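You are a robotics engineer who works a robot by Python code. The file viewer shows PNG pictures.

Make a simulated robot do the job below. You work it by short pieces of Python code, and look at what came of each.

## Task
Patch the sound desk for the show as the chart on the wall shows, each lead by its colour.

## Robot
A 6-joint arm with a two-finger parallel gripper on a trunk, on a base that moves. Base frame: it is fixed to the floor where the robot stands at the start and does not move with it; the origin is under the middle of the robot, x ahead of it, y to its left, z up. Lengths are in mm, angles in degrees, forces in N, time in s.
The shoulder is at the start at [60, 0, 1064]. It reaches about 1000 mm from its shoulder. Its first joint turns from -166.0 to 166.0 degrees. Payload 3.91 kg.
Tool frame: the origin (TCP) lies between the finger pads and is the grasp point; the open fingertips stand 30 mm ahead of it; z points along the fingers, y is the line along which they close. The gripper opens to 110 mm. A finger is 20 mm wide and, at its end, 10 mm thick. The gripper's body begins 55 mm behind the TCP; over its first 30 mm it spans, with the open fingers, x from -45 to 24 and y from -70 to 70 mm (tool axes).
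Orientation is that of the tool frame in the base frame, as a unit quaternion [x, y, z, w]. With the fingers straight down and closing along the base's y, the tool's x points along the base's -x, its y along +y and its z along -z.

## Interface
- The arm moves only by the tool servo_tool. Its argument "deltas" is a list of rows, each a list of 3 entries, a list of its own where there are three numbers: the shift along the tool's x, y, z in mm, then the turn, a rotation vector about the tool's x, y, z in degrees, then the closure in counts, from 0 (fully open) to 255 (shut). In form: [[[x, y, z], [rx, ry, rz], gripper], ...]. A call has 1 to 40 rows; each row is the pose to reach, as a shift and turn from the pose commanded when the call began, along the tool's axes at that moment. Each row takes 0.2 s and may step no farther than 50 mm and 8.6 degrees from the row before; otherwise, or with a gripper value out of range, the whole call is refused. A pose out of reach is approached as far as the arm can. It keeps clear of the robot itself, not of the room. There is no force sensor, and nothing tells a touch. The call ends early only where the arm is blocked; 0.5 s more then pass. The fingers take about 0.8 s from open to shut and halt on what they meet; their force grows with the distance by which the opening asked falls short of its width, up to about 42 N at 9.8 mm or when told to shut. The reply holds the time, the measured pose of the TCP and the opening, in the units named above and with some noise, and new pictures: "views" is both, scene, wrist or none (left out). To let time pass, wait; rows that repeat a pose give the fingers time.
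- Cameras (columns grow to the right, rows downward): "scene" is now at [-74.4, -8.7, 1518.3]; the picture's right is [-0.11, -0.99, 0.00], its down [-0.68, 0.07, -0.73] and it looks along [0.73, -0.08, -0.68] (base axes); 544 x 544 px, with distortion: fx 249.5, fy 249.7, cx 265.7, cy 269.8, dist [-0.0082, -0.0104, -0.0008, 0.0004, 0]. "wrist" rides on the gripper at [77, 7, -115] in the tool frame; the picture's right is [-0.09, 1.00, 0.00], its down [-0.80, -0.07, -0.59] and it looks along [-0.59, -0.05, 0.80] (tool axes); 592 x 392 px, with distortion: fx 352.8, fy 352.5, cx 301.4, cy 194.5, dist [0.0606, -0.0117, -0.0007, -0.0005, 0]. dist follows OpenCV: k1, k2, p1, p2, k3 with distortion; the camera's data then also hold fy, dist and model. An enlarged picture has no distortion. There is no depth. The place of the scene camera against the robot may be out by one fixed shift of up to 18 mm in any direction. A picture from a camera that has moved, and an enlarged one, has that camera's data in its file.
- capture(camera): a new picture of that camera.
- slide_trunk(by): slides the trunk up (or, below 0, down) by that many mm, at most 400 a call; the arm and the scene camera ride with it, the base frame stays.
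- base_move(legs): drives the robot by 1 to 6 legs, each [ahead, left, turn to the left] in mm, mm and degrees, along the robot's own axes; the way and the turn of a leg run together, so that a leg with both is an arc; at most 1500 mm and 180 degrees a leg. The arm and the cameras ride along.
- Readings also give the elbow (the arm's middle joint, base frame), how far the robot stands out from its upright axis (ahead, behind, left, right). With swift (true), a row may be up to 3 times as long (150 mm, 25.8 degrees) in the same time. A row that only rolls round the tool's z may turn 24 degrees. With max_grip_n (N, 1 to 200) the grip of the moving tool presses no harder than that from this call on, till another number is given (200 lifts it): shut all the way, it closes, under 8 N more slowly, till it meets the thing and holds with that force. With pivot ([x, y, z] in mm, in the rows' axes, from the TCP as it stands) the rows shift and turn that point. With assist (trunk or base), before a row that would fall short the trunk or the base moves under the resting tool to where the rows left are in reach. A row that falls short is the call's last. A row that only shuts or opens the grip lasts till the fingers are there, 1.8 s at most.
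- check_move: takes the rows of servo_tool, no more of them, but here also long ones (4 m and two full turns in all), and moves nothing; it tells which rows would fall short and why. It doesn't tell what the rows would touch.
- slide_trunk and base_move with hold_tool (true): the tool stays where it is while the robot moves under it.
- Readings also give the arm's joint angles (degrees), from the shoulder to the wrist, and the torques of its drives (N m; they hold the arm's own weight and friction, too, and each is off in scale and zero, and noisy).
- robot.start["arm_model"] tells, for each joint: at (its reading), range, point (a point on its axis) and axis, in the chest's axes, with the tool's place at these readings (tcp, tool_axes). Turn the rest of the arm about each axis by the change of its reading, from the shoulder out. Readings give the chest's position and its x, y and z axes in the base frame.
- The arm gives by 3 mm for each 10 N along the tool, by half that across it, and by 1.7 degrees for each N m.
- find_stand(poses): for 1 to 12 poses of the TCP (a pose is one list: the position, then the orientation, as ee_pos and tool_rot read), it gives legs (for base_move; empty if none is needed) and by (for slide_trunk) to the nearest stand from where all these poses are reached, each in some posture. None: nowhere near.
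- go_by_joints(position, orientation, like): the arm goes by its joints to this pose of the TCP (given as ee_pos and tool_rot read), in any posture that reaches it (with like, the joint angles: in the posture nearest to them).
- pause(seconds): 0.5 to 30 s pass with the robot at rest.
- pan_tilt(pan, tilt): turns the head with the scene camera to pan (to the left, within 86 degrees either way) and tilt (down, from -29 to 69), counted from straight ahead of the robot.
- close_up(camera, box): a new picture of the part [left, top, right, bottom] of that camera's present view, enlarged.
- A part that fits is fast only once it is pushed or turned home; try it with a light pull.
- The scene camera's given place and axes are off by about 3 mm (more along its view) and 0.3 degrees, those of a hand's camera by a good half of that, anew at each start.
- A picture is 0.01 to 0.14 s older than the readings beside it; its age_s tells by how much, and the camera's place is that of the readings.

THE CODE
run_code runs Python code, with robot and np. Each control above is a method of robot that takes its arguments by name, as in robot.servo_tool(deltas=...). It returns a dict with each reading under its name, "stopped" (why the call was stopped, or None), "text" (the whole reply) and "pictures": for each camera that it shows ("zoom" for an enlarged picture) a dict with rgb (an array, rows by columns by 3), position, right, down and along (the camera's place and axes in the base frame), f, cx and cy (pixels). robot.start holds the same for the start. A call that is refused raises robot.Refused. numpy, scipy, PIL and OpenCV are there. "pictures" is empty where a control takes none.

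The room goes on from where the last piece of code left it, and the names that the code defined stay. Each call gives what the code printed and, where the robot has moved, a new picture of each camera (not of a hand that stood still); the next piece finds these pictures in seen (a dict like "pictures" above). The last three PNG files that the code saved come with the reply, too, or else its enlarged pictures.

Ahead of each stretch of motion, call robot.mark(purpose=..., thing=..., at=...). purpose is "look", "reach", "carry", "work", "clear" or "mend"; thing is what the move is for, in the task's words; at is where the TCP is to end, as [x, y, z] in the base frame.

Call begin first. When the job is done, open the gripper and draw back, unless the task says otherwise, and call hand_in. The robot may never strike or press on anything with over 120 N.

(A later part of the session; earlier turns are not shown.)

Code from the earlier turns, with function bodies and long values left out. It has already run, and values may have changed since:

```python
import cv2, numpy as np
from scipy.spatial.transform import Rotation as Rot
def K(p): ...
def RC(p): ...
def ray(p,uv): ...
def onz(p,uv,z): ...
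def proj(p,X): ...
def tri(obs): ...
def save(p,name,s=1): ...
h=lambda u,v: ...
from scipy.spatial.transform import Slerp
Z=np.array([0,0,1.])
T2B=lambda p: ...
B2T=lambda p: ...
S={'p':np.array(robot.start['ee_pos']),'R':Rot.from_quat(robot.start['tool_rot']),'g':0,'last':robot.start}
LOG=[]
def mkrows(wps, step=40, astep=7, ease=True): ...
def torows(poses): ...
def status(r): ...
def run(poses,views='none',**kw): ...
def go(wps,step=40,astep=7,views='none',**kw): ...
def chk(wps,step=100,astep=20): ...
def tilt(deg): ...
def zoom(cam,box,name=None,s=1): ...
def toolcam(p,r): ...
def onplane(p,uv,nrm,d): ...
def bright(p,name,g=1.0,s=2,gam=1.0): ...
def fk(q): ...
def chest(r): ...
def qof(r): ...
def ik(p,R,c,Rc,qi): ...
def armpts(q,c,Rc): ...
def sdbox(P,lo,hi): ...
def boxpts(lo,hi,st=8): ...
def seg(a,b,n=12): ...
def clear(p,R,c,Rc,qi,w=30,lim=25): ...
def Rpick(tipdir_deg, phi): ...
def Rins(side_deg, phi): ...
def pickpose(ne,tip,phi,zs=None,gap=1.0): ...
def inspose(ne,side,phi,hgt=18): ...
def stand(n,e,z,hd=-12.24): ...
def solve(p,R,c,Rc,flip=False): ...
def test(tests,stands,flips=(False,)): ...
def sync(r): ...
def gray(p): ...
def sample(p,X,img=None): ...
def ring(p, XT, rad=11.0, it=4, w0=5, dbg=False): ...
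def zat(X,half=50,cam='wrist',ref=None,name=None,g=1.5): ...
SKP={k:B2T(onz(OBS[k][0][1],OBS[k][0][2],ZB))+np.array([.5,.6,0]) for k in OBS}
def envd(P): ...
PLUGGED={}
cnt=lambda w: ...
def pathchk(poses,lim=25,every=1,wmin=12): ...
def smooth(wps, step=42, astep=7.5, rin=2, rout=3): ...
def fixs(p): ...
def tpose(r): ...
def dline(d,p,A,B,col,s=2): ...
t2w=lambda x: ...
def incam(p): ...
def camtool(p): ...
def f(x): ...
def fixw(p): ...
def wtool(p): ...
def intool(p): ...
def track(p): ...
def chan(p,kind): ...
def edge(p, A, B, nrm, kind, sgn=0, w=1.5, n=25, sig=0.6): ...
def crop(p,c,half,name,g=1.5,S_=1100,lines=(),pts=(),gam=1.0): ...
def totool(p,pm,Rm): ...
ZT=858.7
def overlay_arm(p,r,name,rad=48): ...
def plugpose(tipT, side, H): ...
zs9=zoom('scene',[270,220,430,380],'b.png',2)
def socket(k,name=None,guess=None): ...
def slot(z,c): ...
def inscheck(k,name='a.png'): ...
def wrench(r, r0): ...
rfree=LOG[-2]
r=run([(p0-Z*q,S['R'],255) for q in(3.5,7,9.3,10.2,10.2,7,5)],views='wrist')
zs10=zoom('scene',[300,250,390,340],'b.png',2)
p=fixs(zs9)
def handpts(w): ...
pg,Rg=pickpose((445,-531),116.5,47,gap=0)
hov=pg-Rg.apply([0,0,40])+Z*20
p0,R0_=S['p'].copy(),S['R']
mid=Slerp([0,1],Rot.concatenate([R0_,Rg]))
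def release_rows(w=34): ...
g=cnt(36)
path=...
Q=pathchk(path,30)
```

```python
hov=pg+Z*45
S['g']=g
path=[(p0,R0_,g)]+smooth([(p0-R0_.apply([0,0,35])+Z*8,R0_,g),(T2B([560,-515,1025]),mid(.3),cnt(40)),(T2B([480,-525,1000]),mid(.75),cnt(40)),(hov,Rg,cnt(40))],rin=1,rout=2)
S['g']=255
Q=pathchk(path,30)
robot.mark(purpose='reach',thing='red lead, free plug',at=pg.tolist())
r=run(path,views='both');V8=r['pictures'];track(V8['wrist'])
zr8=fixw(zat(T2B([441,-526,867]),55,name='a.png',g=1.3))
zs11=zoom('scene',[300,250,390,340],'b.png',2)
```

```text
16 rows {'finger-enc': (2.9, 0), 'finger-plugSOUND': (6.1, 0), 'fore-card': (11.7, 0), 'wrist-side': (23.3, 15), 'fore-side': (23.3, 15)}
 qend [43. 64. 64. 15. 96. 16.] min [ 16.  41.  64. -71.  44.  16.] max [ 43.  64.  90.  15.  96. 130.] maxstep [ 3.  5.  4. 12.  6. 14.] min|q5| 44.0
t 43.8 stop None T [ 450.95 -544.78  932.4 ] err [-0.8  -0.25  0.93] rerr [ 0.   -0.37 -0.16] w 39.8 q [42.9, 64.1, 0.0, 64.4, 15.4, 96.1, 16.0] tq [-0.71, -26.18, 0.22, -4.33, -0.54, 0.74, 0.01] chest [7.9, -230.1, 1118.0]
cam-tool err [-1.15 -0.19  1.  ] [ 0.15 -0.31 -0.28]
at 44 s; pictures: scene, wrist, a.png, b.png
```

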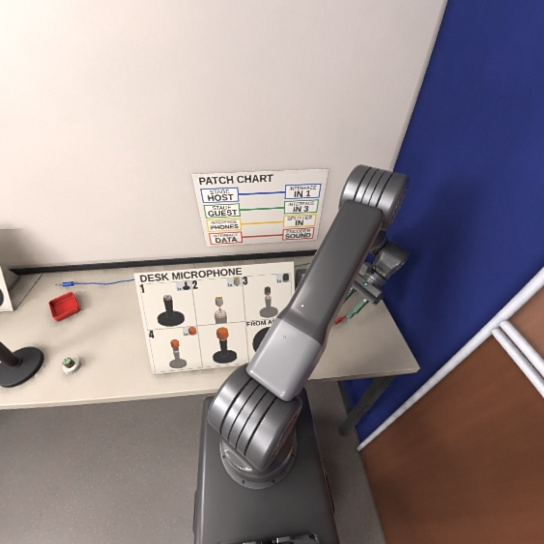

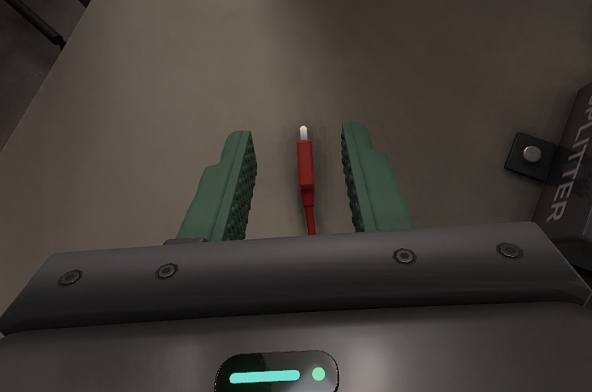

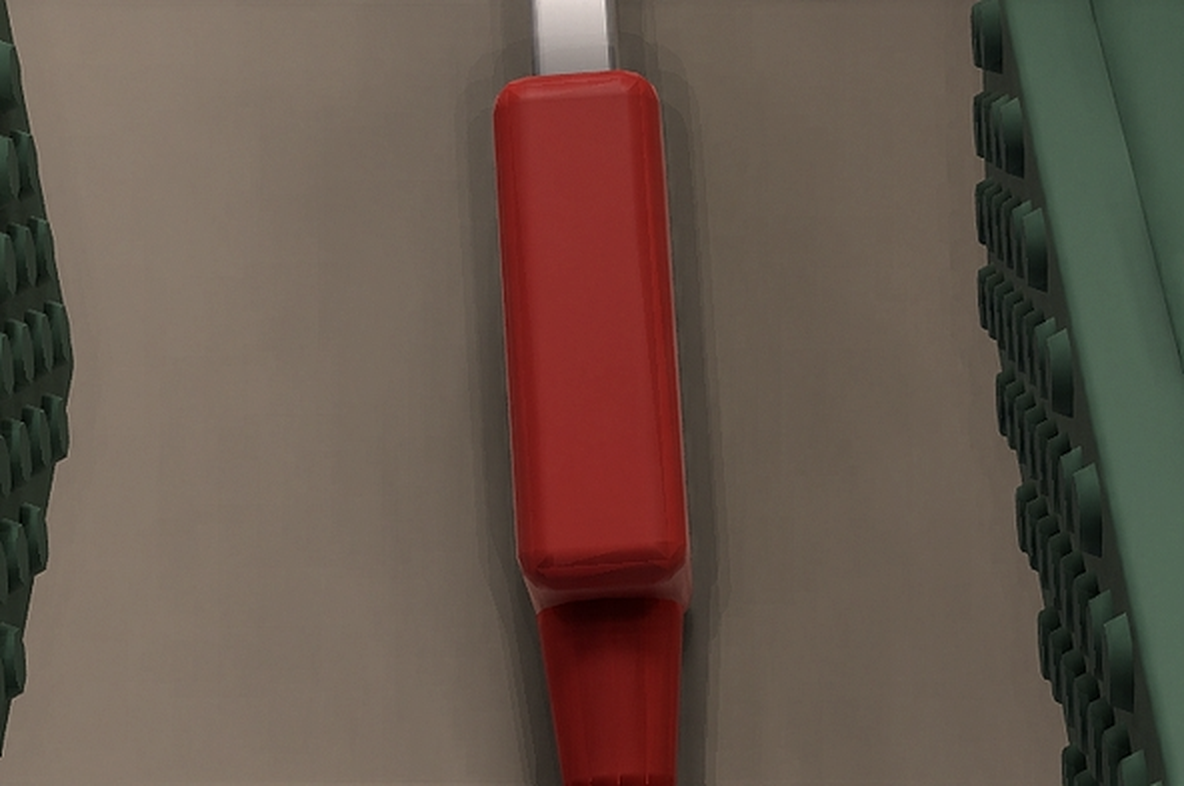

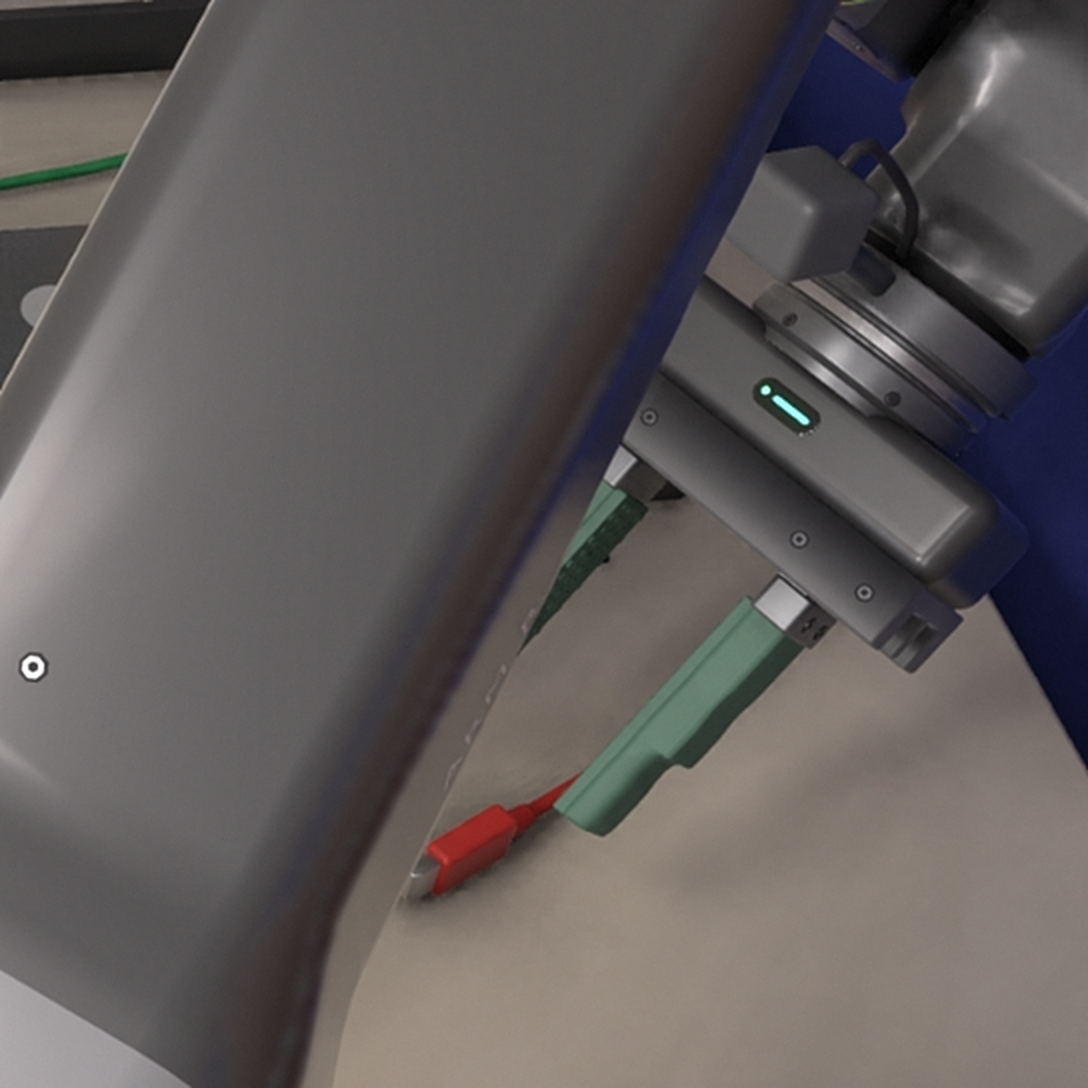

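```python
A=B2T(onz(zr8,h(575,72),874.5));B=B2T(onz(zr8,h(603,575),875));print(A,B,np.linalg.norm(A-B),np.linalg.norm(onz(zr8,h(495,130),874)-onz(zr8,h(660,115),874)))
d=(A-B)*[1,1,0];d/=np.linalg.norm(d);az=np.degrees(np.arctan2(d[1],d[0]));print(az)
yv=np.array([d[1],-d[0],0]);print(yv,B2T(S['R'].apply([0,1,0])))
G=A-d*19+yv*15
pg,Rg=pickpose(G,az,47,gap=8.5);pg=pg+T2B([1,0,-.8])
path=smooth([(pg,Rg,cnt(47))],step=20,rin=1,rout=2)+[(pg,Rg,cnt(35)),(pg,Rg,cnt(24))]
robot.mark(purpose='work',thing='red lead, free plug: tip it flat to grasp it',at=pg.tolist())
r=run(path,views='wrist');V9=r['pictures'];track(V9['wrist'])
zr9=fixw(zoom('wrist',[225,85,375,185],'a.png',2));bright(zr9,'a.png',1.5)
```

```text
[ 435.74 -509.85  874.5 ] [ 447.83 -534.88  875.  ] 27.79863198509144 8.912798604702415
115.77936321279233
[0.9  0.43 0.  ] [0.89 0.45 0.  ]
t 45.7 stop None T [ 464.92 -535.61  894.7 ] err [-0.17 -1.55  0.53] rerr [-0.02  0.14 -0.02] w 24.4 q [41.4, 68.2, 0.0, 63.0, 16.4, 93.2, 17.1] tq [-0.36, -25.37, -0.18, -4.59, -0.35, 0.92, -0.01] chest [8.0, -230.0, 1118.0]
cam-tool err [ 0.25 -1.9   0.02] [-0.14  0.12  0.01]
at 46 s; pictures: scene, wrist, a.png
```

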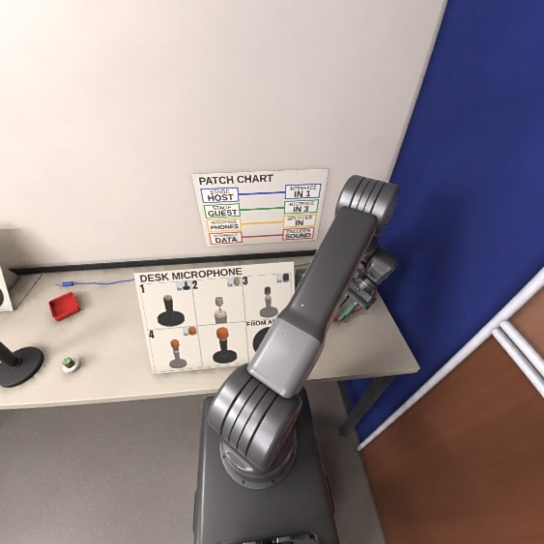

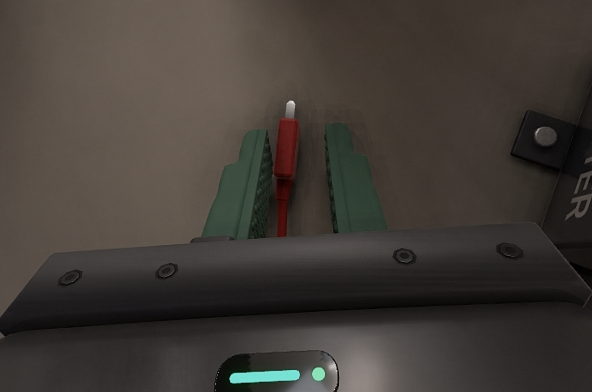

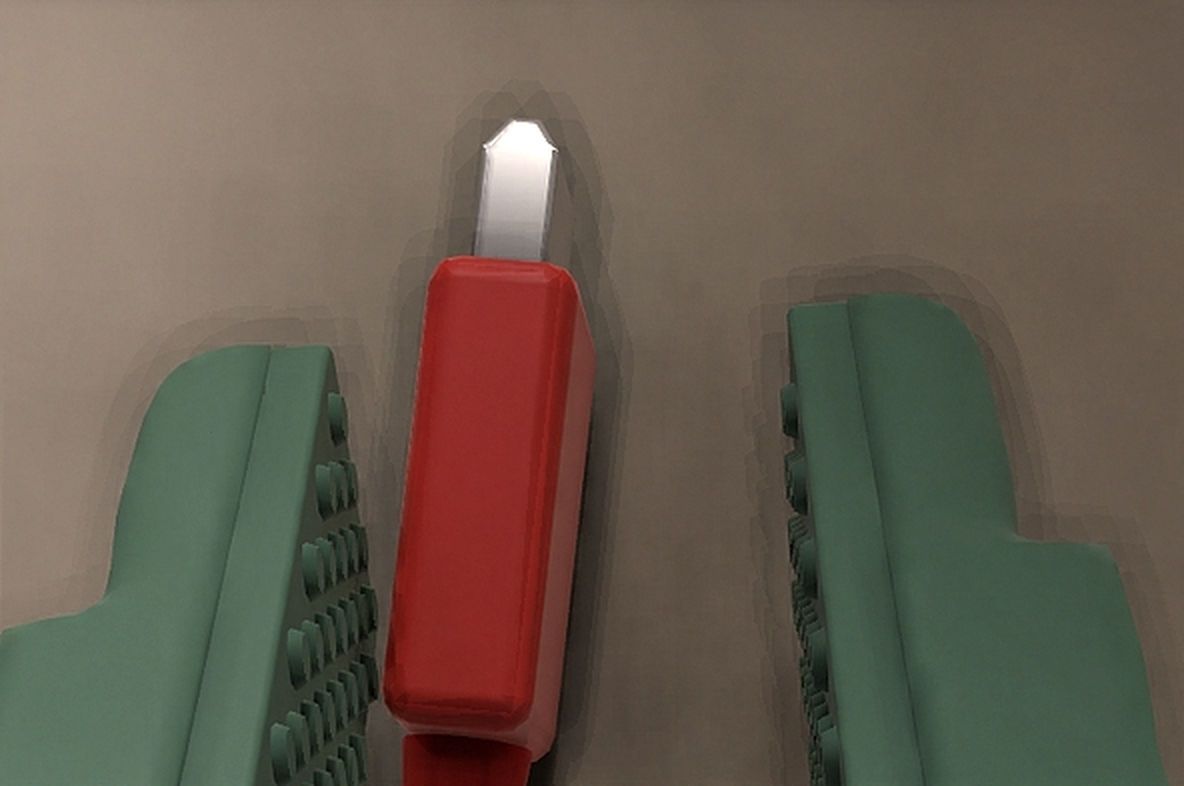

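```python
A=B2T(onz(zr9,h(503,260),874.5));B=B2T(onz(zr9,h(458,715),875));d2=(A-B)*[1,1,0];d2/=np.linalg.norm(d2)
pm,Rm=wtool(zr9);cn=B2T(pm+Rm.apply([-10,-12.2,30]));print(A,B,np.degrees(np.arctan2(d2[1],d2[0])),'corner',cn,'along',(cn-A)@d2,'side',(cn-A)@np.array([d2[1],-d2[0],0]))
p0=S['p'].copy();g=S['g']
r=run([(p0+T2B(yv*a+d*c_+[0,0,b]),S['R'],g) for a,b,c_ in[(2,3.5,1),(5,6.5,2),(8.5,8.5,2),(12,9.2,2),(14.5,9.4,2)]],views='wrist');V9=r['pictures'];track(V9['wrist'])
zr9=fixw(zoom('wrist',[225,85,375,185],'a.png',2));bright(zr9,'a.png',1.5)
```

```text
[ 446.81 -505.7   874.5 ] [ 455.25 -532.53  875.  ] 107.46494610971602 corner [ 447.72 -527.72  866.44] along -21.268975903266394 side -5.744593173370183
t 47.0 stop None T [ 475.77 -527.12  905.5 ] err [-1.51 -1.17  1.93] rerr [-0.07  0.18  0.1 ] w 24.4 q [40.1, 67.4, 0.0, 62.7, 17.3, 94.1, 18.3] tq [-0.34, -26.57, -0.41, -4.0, -0.39, 0.61, -0.13] chest [8.1, -230.0, 1118.0]
cam-tool err [-1.   -1.91  0.81] [-0.04  0.24 -0.01]
at 47 s; pictures: scene, wrist, a.png
```

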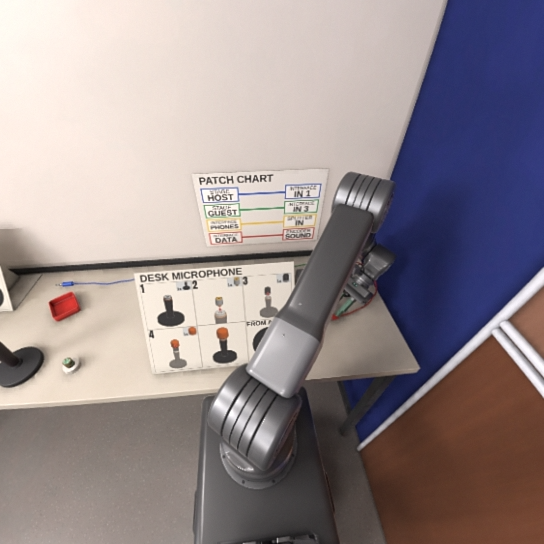

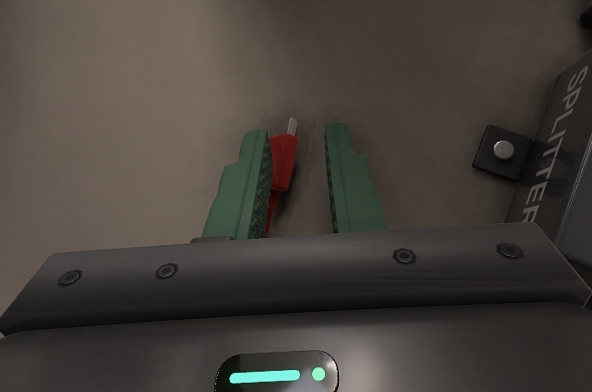

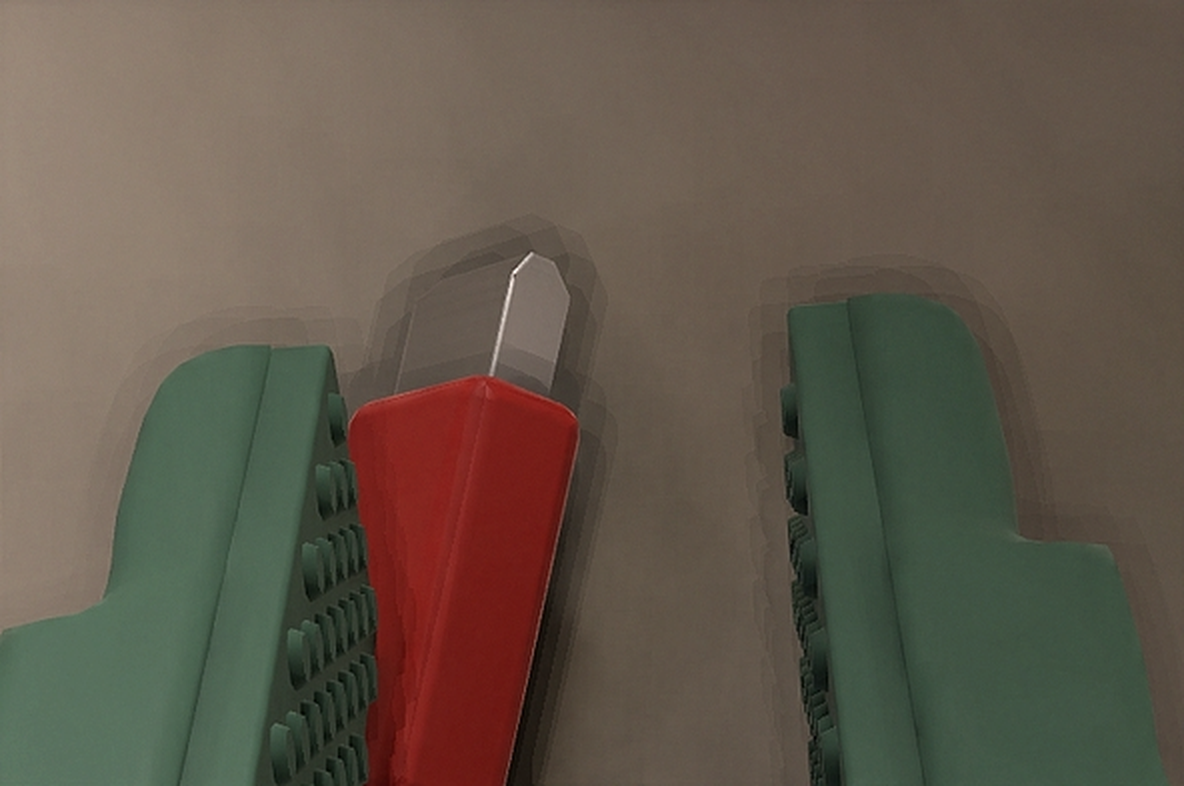

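```python
p0=S['p'].copy();g=S['g']
r=run([(p0+T2B(yv*a+[0,0,b]),S['R'],g) for a,b in[(3,-1.3),(6,-3.3),(8.5,-5.5)]],views='wrist');V9=r['pictures'];track(V9['wrist'])
zr9=fixw(zoom('wrist',[215,85,365,185],'a.png',2));bright(zr9,'a.png',1.5)
```

```text
t 48.0 stop None T [ 483.55 -524.3   898.4 ] err [-1.38 -2.05  0.33] rerr [-0.07  0.18  0.1 ] w 24.4 q [39.4, 68.2, 0.0, 61.8, 17.8, 94.0, 18.9] tq [-0.25, -26.16, -0.25, -5.0, -0.39, 0.73, -0.05] chest [8.1, -230.0, 1118.0]
cam-tool err [-1.68 -0.25  0.55] [-0.12  0.17  0.11]
at 48 s; pictures: scene, wrist, a.png
```

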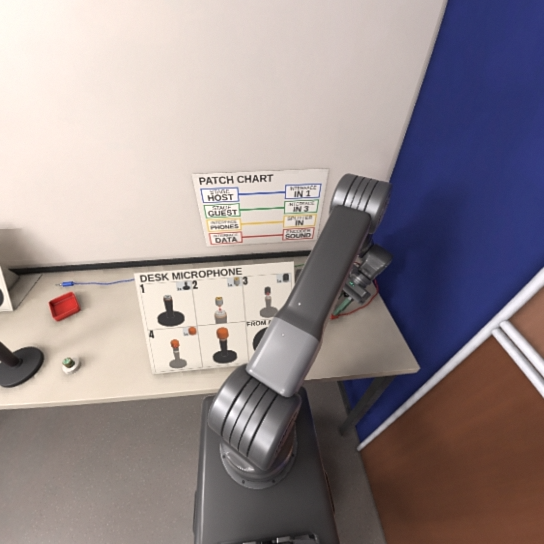

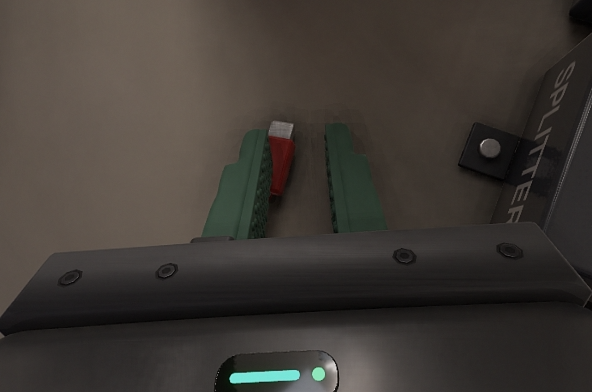

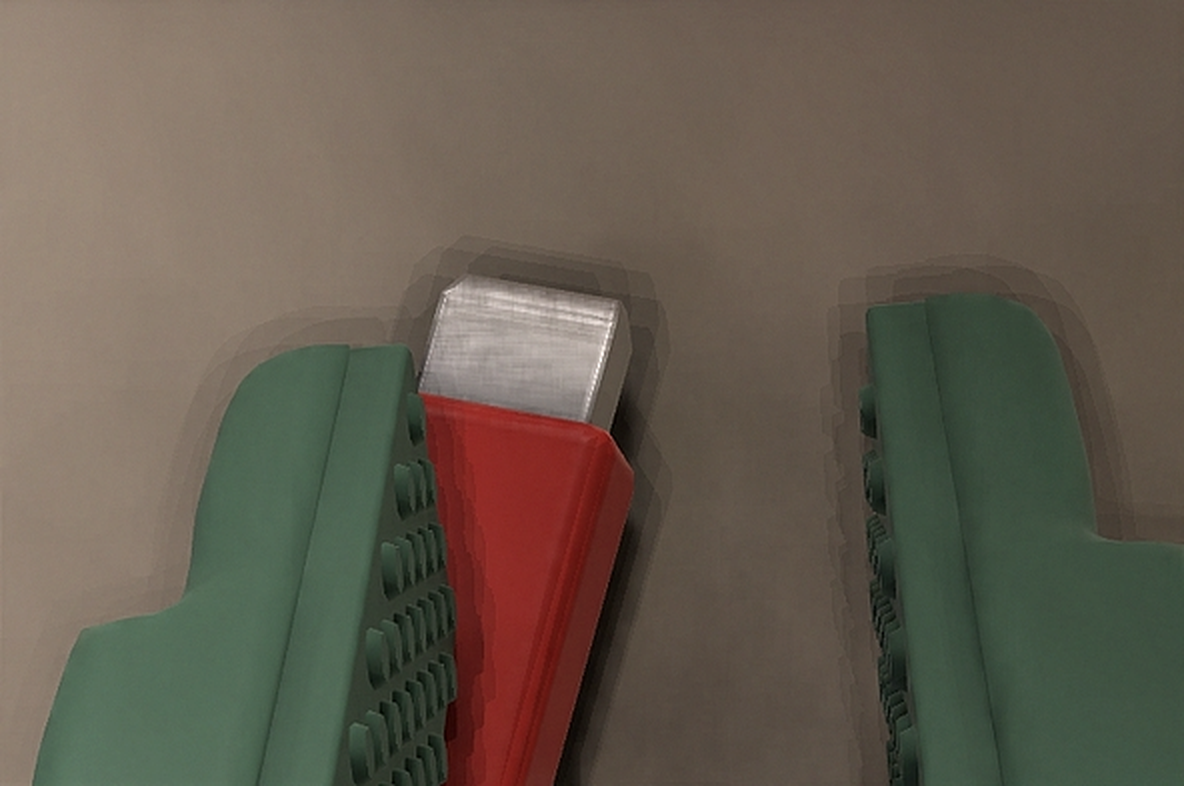

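```python
A=B2T(onz(zr9,h(542,287),865.5));B=B2T(onz(zr9,h(602,432),869));C=B2T(onz(zr9,h(512,780),869));d2=(B-C)*[1,1,0];d2/=np.linalg.norm(d2);az=np.degrees(np.arctan2(d2[1],d2[0]))
pm,Rm=wtool(zr9);cn=B2T(pm+Rm.apply([-10,-12.2,30]));print(A,az,cn)
G=A-d2*27.5
pg,Rg=pickpose(G,az,47,gap=16);pg=pg+T2B([1.2,1,-.5])
print(B2T(pg-S['p']))
path=smooth([(S['p']+Z*3.5,S['R'],cnt(28)),(pg,Rg,cnt(38))],step=8,astep=5,rin=1,rout=1);pathchk(path)
robot.mark(purpose='reach',thing='red lead, free plug',at=(pg-Z*14).tolist())
r=run(path,views='wrist');V9=r['pictures'];track(V9['wrist'])
zr9=fixw(zoom('wrist',[225,95,375,195],'a.png',2));bright(zr9,'a.png',1.5)
```

```text
[ 459.5  -490.28  865.5 ] 98.69747562905799 [ 465.59 -514.28  870.88]
[-17.78  -9.16   3.9 ]
6 rows {'finger-table': (14.9, 0), 'body-enc': (17.3, 0), 'wrist-side': (22.4, 5), 'fore-side': (22.4, 5)}
 qend [45. 65. 66. 26. 89. 26.] min [39. 65. 62. 18. 89. 19.] max [45. 68. 66. 26. 94. 26.] maxstep [1. 1. 1. 2. 1. 2.] min|q5| 89.0
t 50.2 stop None T [ 466.16 -532.37  903.5 ] err [-0.98 -0.96  1.53] rerr [ 0.32 -0.28 -0.11] w 40.3 q [45.3, 65.6, 0.0, 66.2, 25.8, 89.2, 25.8] tq [0.06, -25.6, 0.04, -4.19, -0.21, 0.68, -0.11] chest [7.8, -230.0, 1118.0]
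cam-tool err [-2.27 -0.81  0.25] [ 0.28 -0.22 -0.11]
at 50 s; pictures: scene, wrist, a.png
```

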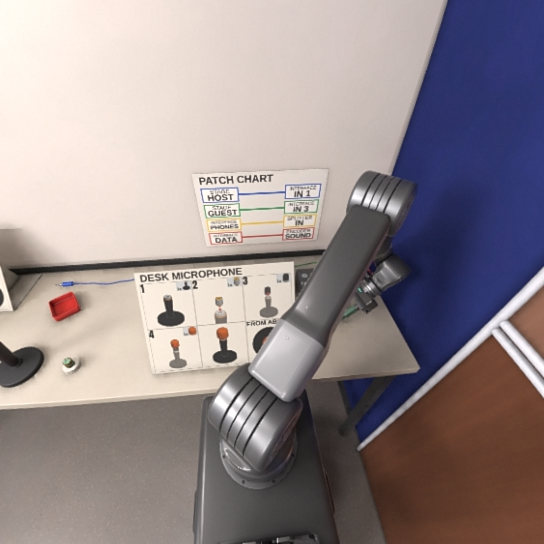

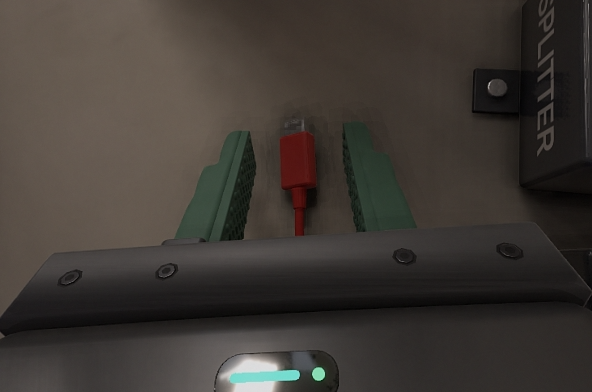

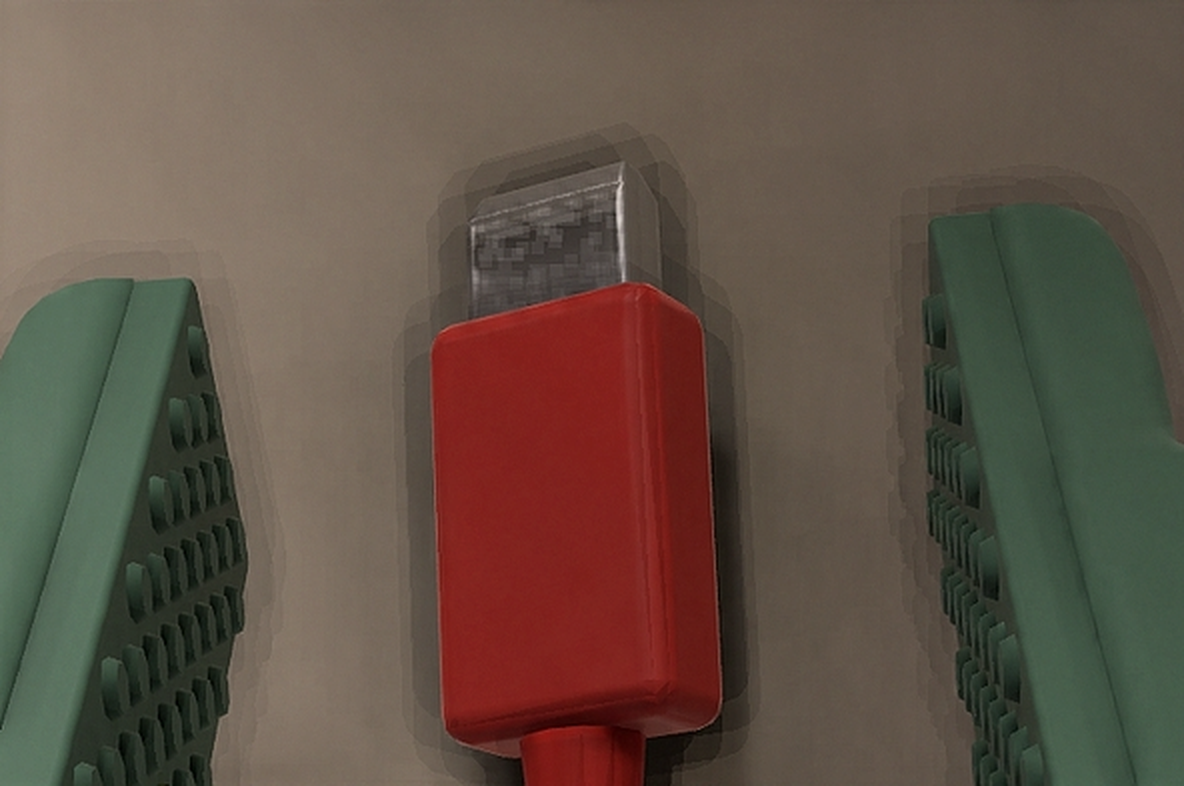

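```python
L1,L2,R1,R2=[B2T(onz(zr9,h(*uv),866.7)) for uv in[(433,355),(444,715),(703,335),(721,695)]]
d=(L1+R1-L2-R2);d/=np.linalg.norm(d);az=np.degrees(np.arctan2(d[1],d[0]));yv=np.array([d[1],-d[0],0])
F=B2T(onz(zr9,h(545,302),869.5));Cc=(L1+R1)/2;Fc=Cc+d*((F-Cc)@d);print(az,Fc,(R1-L1)@yv)
pm,Rm=wtool(zr9);cn=B2T(pm+Rm.apply([-10,0,30]));print('corner now',cn)
G=Fc-d*18+yv*2
Rg=Rpick(az,47)
delta=np.array([G[0],G[1],ZT+1.0])-cn;print(delta)
pg=S['p']+S['R'].apply([-10,0,30])+T2B(delta)-Rg.apply([-10,0,30])
path=smooth([(pg,Rg,cnt(31))],step=8,rin=1,rout=1)+[(pg+T2B(yv*a+[0,0,b]),Rg,cnt(w_)) for a,b,w_ in[(1.5,.3,28),(3,1.2,25),(4.5,2.2,22),(5,2.6,19)]]
path+=[(path[-1][0],Rg,255)]
pathchk(path)
r=run(path,views='wrist');V10=r['pictures'];pmG,RmG=track(V10['wrist']);print('corner',B2T(pmG+RmG.apply([-10,0,30])))
zr10=zoom('wrist',[245,95,355,168]);bright(zr10,'a.png',1.6)
```

```text
97.499796525235 [ 459.1  -500.11  866.7 ] 17.672256930941835
corner now [ 462.73 -517.13  874.51]
[  0.7   -0.56 -14.81]
8 rows {'finger-table': (0.7, 2), 'wrist-side': (21.3, 2), 'fore-side': (21.3, 2)}
 qend [45. 67. 66. 26. 88. 27.] min [45. 66. 66. 26. 88. 26.] max [45. 67. 66. 26. 89. 27.] maxstep [0. 1. 0. 0. 1. 0.] min|q5| 88.0
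t 52.5 stop None T [ 471.46 -532.25  890.8 ] err [-1.04 -0.89  1.04] rerr [-0.03  0.19  0.05] w 15.6 q [45.0, 67.1, 0.0, 65.2, 26.2, 88.3, 26.8] tq [-0.65, -26.41, -0.42, -4.25, -0.11, 0.65, -0.01] chest [7.9, -230.1, 1118.0]
cam-tool err [-1.31 -0.74  0.68] [-0.03  0.21  0.12]
corner [ 469.07 -517.13  862.67]
at 53 s; pictures: scene, wrist, a.png
```

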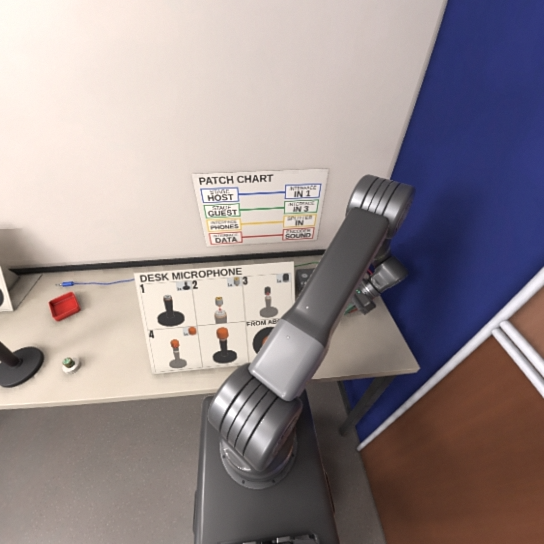

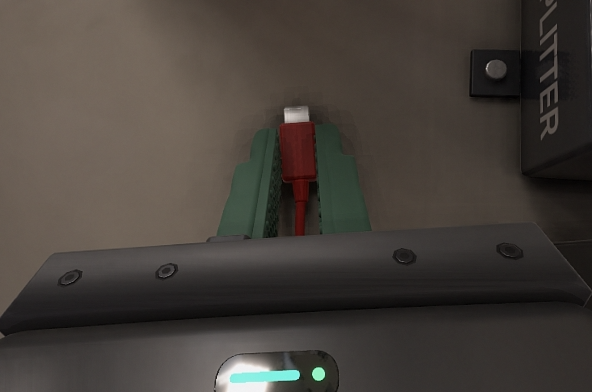

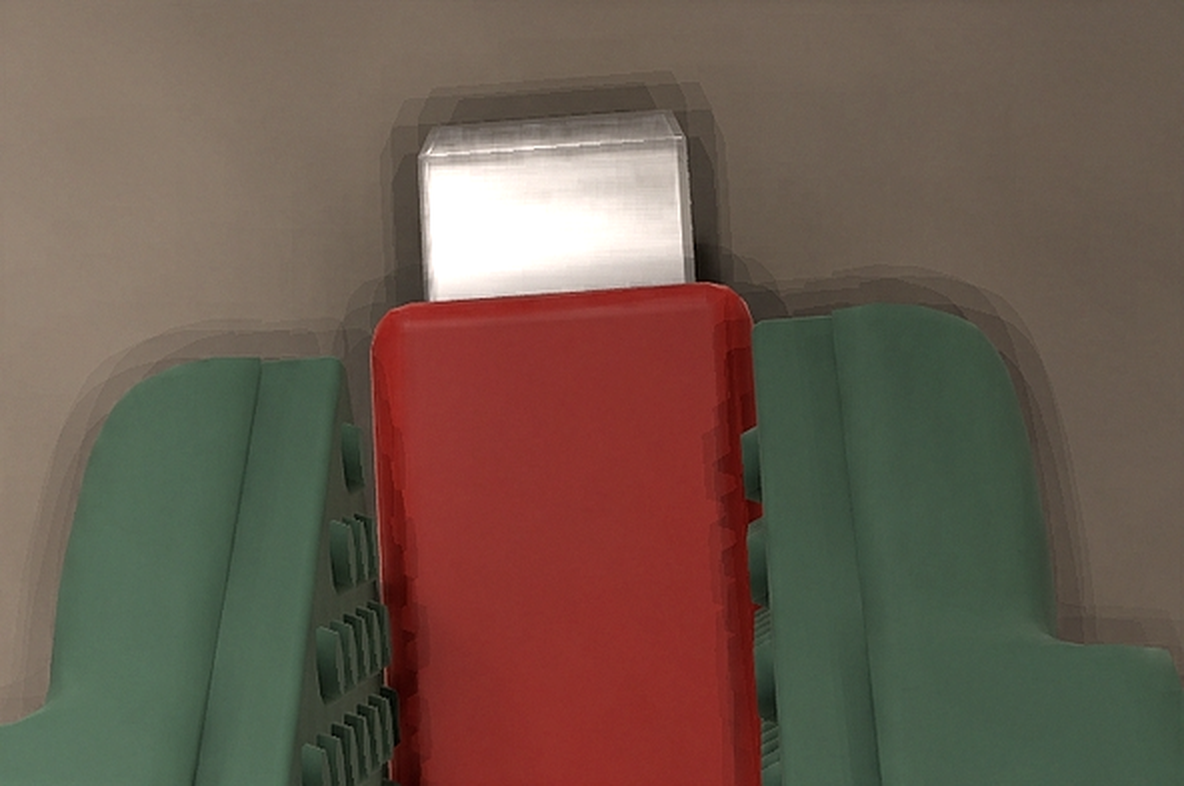

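```python
H={'tip':np.array([10.35,0.08,50.05]),'ax':np.array([np.cos(np.radians(47)),0,np.sin(np.radians(47))])}
ph,Rh=plugpose(SKP['DATA']+[0,0,14],89,H);pe,_=plugpose(SKP['DATA']+[0,0,-11],89,H)
wps=[(S['p']+T2B([5,12,35]),Rpick(96,38),255),(T2B([520,-465,960]),Rpick(92,8),255),(T2B([575,-400,975]),Rpick(89,-18),255),(T2B([618,-352,978]),Rpick(89,-37),255),(ph,Rh,255)]
path=smooth(wps,step=30,rin=1,rout=3);Q=pathchk(path,30);print(clear(pe,Rh,*chest(S['last']),Q[-1],w=16,lim=35))
print([B2T(p+R.apply(H['tip'])).round(0).tolist() for p,R,g in path])
```

```text
15 rows {'finger-table': (16.1, 0), 'fore-card': (21.1, 14), 'finger-iface': (28.9, 14)}
 qend [ -7.  54.  93. -55.  56. 139.] min [ -7.  43.  68. -55.  40.  28.] max [ 44.  64.  98.  26.  85. 139.] maxstep [ 5.  6.  5. 11.  7. 15.] min|q5| 40.0
(array([ -6.8 ,  56.36,  93.06, -56.4 ,  54.47, 141.83]), {'finger-iface': 3.9, 'fore-card': 11.6})
[[469.0, -486.0, 875.0], [474.0, -480.0, 893.0], [482.0, -473.0, 900.0], [492.0, -466.0, 905.0], [504.0, -458.0, 908.0], [517.0, -450.0, 911.0], [530.0, -440.0, 915.0], [545.0, -429.0, 918.0], [561.0, -417.0, 922.0], [576.0, -405.0, 924.0], [592.0, -393.0, 927.0], [608.0, -381.0, 930.0], [620.0, -372.0, 932.0], [628.0, -367.0, 925.0], [631.0, -365.0, 921.0]]
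at 53 s; pictures: none, as the robot has not moved
```

```python
robot.mark(purpose='carry',thing='red lead, plug for INTERFACE DATA',at=pe.tolist())
r=run(path,views='both');V11=r['pictures']
z,c,cs=socket('DATA','a.png');slot(z,cs)
def rel(z,cs):
    pm,Rm=track(z);tip=B2T(pm+Rm.apply(H['tip']));print('tip',tip,'delta',cs-tip,'axis',B2T(Rm.apply(H['ax'])).round(4).tolist(),'y',B2T(Rm.apply([0,1,0])).round(4).tolist());return cs-tip
d=rel(z,cs)
zt=zoom('wrist',[245,95,355,168]);bright(zt,'b.png',2)
zs12=zoom('scene',[260,220,400,360],'c.png',2)
```

```text
t 56.4 stop None T [ 630.51 -338.11  965.1 ] err [-1.13  0.43  0.44] rerr [ 0.24 -0.02 -0.03] w 15.6 q [-6.5, 53.3, 0.0, 93.3, -54.8, 55.7, 138.8] tq [-0.11, -21.91, 0.13, -4.04, -0.74, 0.55, -0.04] chest [9.6, -227.7, 1118.4]
DATA on plane [ 631.11 -364.22  907.  ] rad 10.945 rms 0.057 n 180 by size [ 631.03 -365.48  906.3 ]
(-5, 2.8) -0.63 -0.94
(-5, -2.8) 0.74 0.99
(6.6, -1.5) 0.12 1.27
(-6.6, -1.5) 0.04 -0.33
cam-tool err [-2.06 -1.03  0.54] [ 0.15  0.05 -0.12]
tip [ 629.11 -366.01  921.47] delta [  1.93   0.53 -15.17] axis [-0.0009, 0.0027, -1.0] y [0.9998, -0.0195, -0.0009]
at 57 s; pictures: scene, wrist, a.png, b.png, c.png
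```

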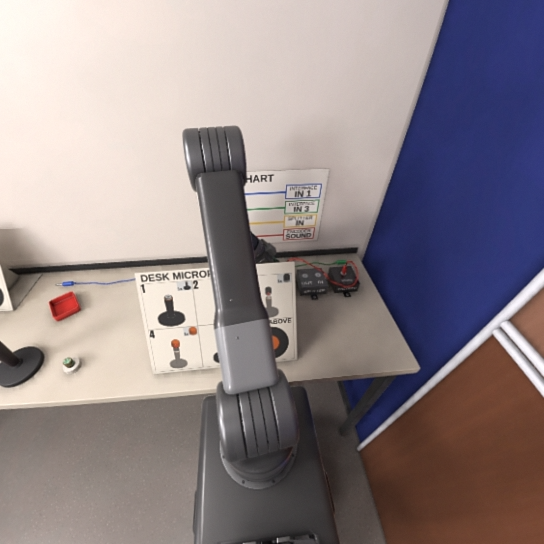

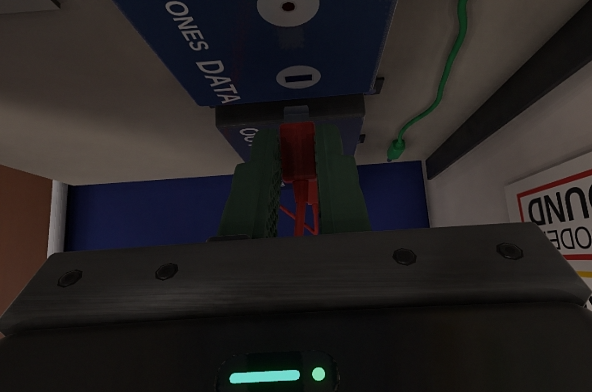

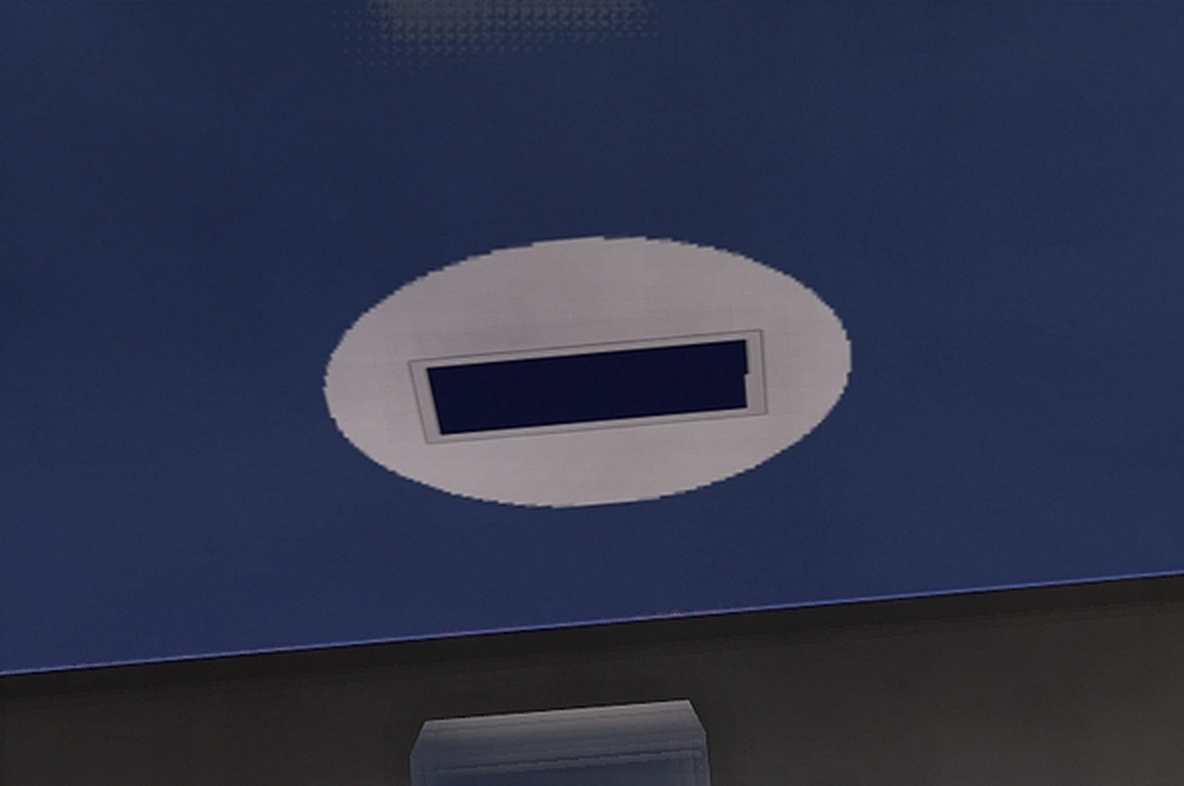

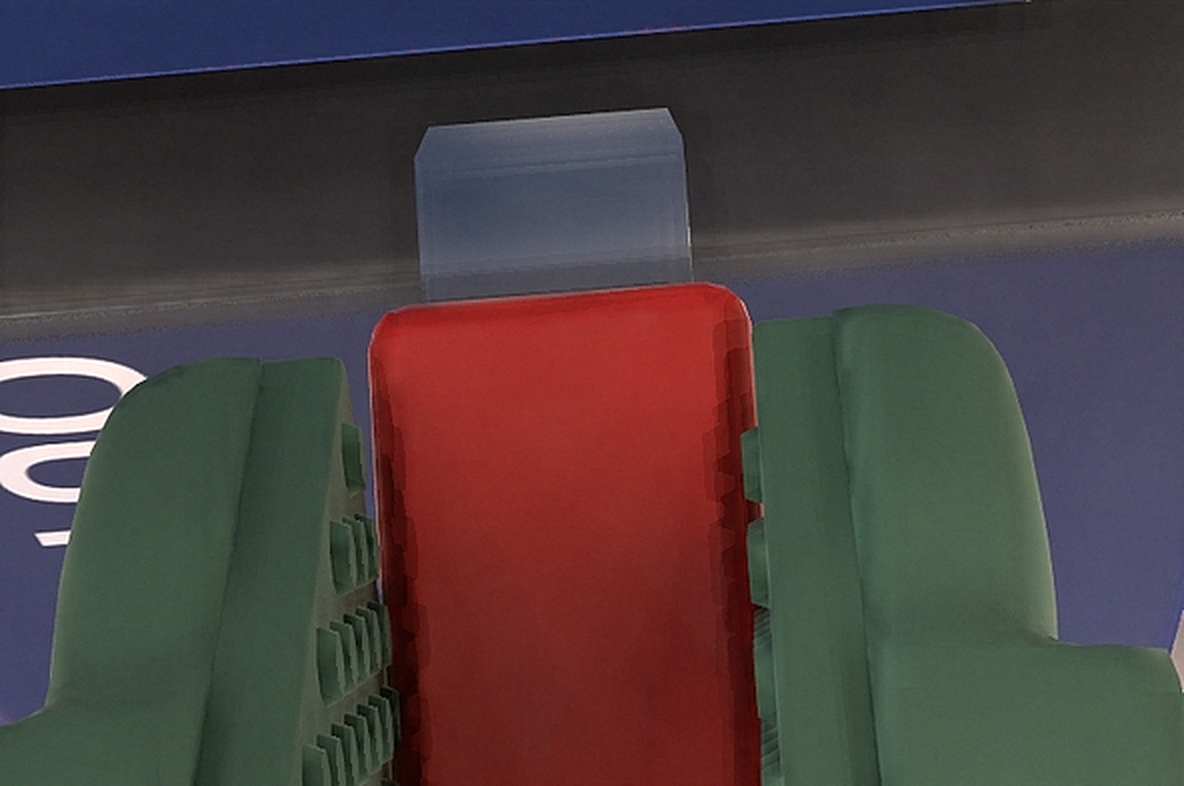

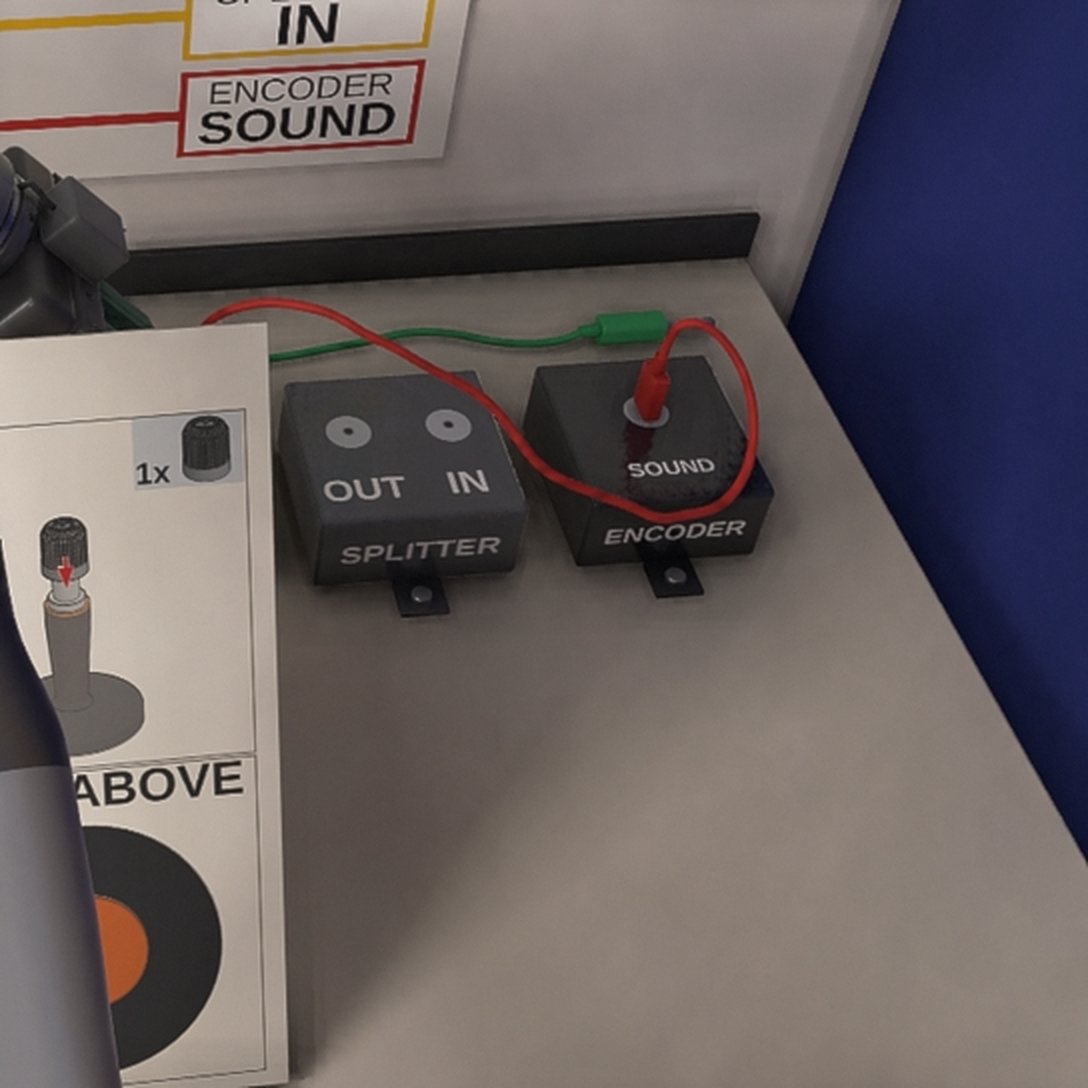

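```python
rfree=LOG[-1]
def insert(d,L,over=5.5,g=255):
    p0=S['p'].copy();lat=np.array([d[0],d[1],0]);hgt=-d[2]
    zs=[(.6,hgt*.3),(1,hgt*.6),(1,hgt-2.5),(1,hgt+.5)]
    n=int(np.ceil((L-.5)/(3.2 if L<15 else 5)))
    zs+=[(1,hgt+.5+(L-.5)*(i+1)/n) for i in range(n)]+[(1,hgt+L+over*.55),(1,hgt+L+over*.9),(1,hgt+L+over)]
    return run([(p0+T2B(lat*a-[0,0,b]),S['R'],g) for a,b in zs],views='wrist')
robot.mark(purpose='work',thing='red lead, plug into INTERFACE DATA',at=(S['p']+T2B(d+[0,0,-9.5])).tolist())
r=insert(d+[.3,.1,0],9.5,6.0);print(wrench(r,rfree))
z=inscheck('DATA')
```

```text
t 58.7 stop None T [ 631.96 -338.62  938.5 ] err [-1.92 -0.71  4.51] rerr [-0.74 -0.01 -0.08] w 15.6 q [-6.4, 56.8, 0.0, 92.7, -57.1, 54.7, 142.1] tq [-1.46, -14.33, 0.18, -1.87, 0.93, -1.88, 0.03] chest [7.0, -228.4, 1118.4]
[-0.68 -2.47 15.47]
DATA on plane [ 631.44 -363.51  907.  ] rad 10.916 rms 0.053 n 106 by size [ 631.32 -365.19  906.35]
cam-tool err [-1.94 -2.13  5.63] [-0.67 -0.14 -0.13]
tip [ 631.59 -367.11  896.27] delta to ring [-0.15  3.6  10.73]
at 59 s; pictures: scene, wrist, a.png
```

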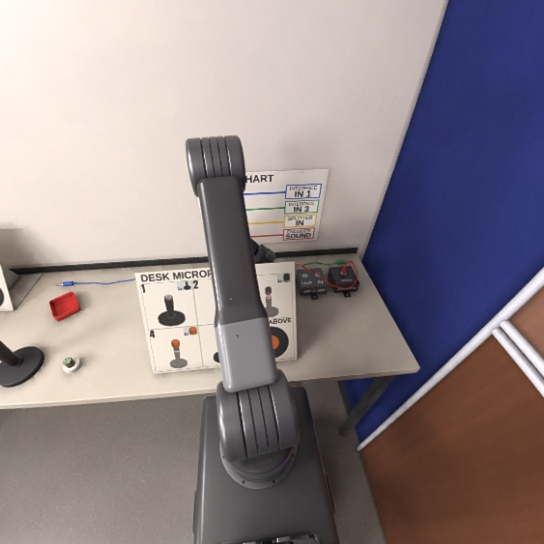

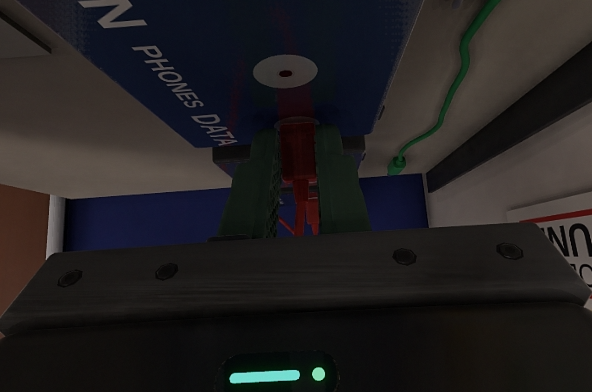

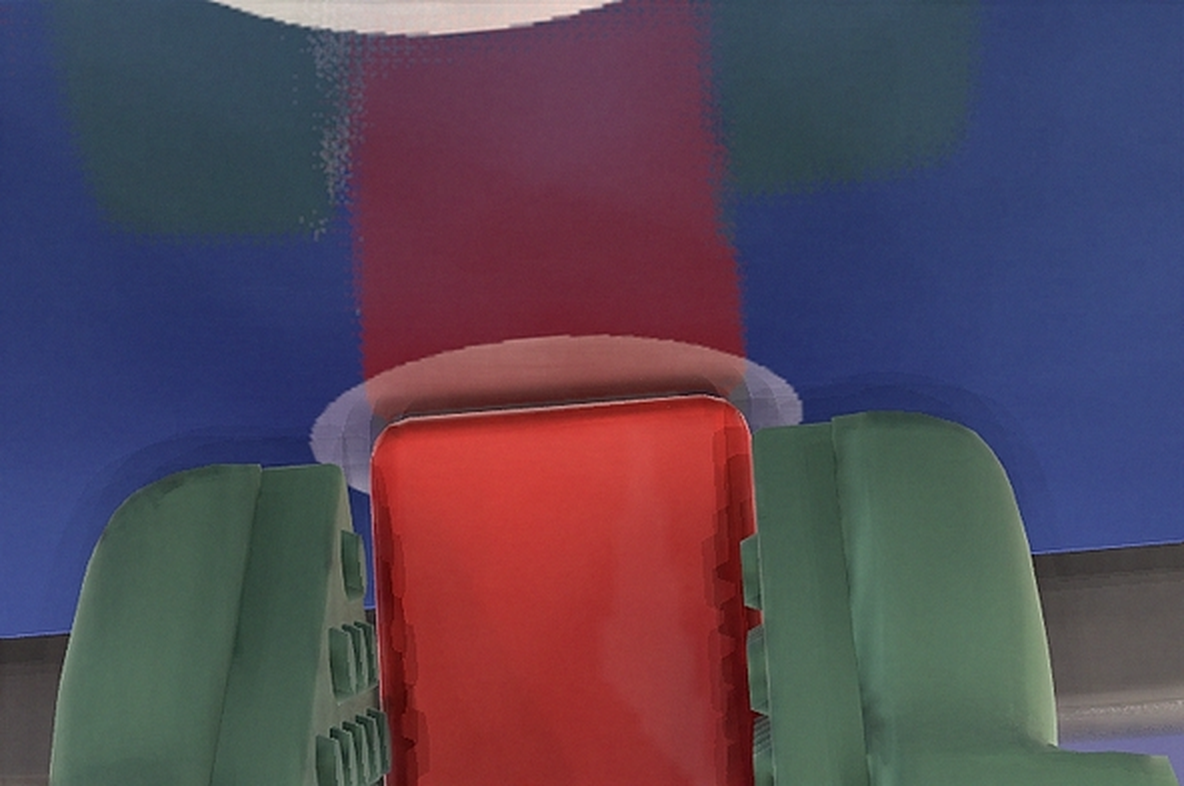

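```python
p0=S['p'].copy()
r=run([(p0+Z*q,S['R'],255) for q in(3.5,6,7.0)],views='wrist');print(wrench(r,rfree))
z=inscheck('DATA')
zs12=zoom('scene',[280,240,370,330],'b.png',2)
```

```text
t 59.4 stop None T [ 634.22 -339.15  940.7 ] err [ 0.35 -1.24 -0.29] rerr [ 0.08  0.12 -0.17] w 15.6 q [-6.2, 56.3, 0.0, 92.9, -56.4, 54.2, 141.2] tq [-0.96, -24.06, 0.01, -4.08, -0.83, 0.73, -0.07] chest [10.0, -228.6, 1118.5]
[ 1.97 -2.1  -4.92]
DATA on plane [ 632.48 -365.52  907.  ] rad 11.071 rms 0.057 n 108 by size [ 632.53 -364.92  907.24]
cam-tool err [-0.66 -2.25 -0.16] [ 0.01  0.05 -0.02]
tip [ 632.78 -366.71  897.17] delta to ring [-0.3   1.19  9.83]
at 59 s; pictures: scene, wrist, a.png, b.png
```

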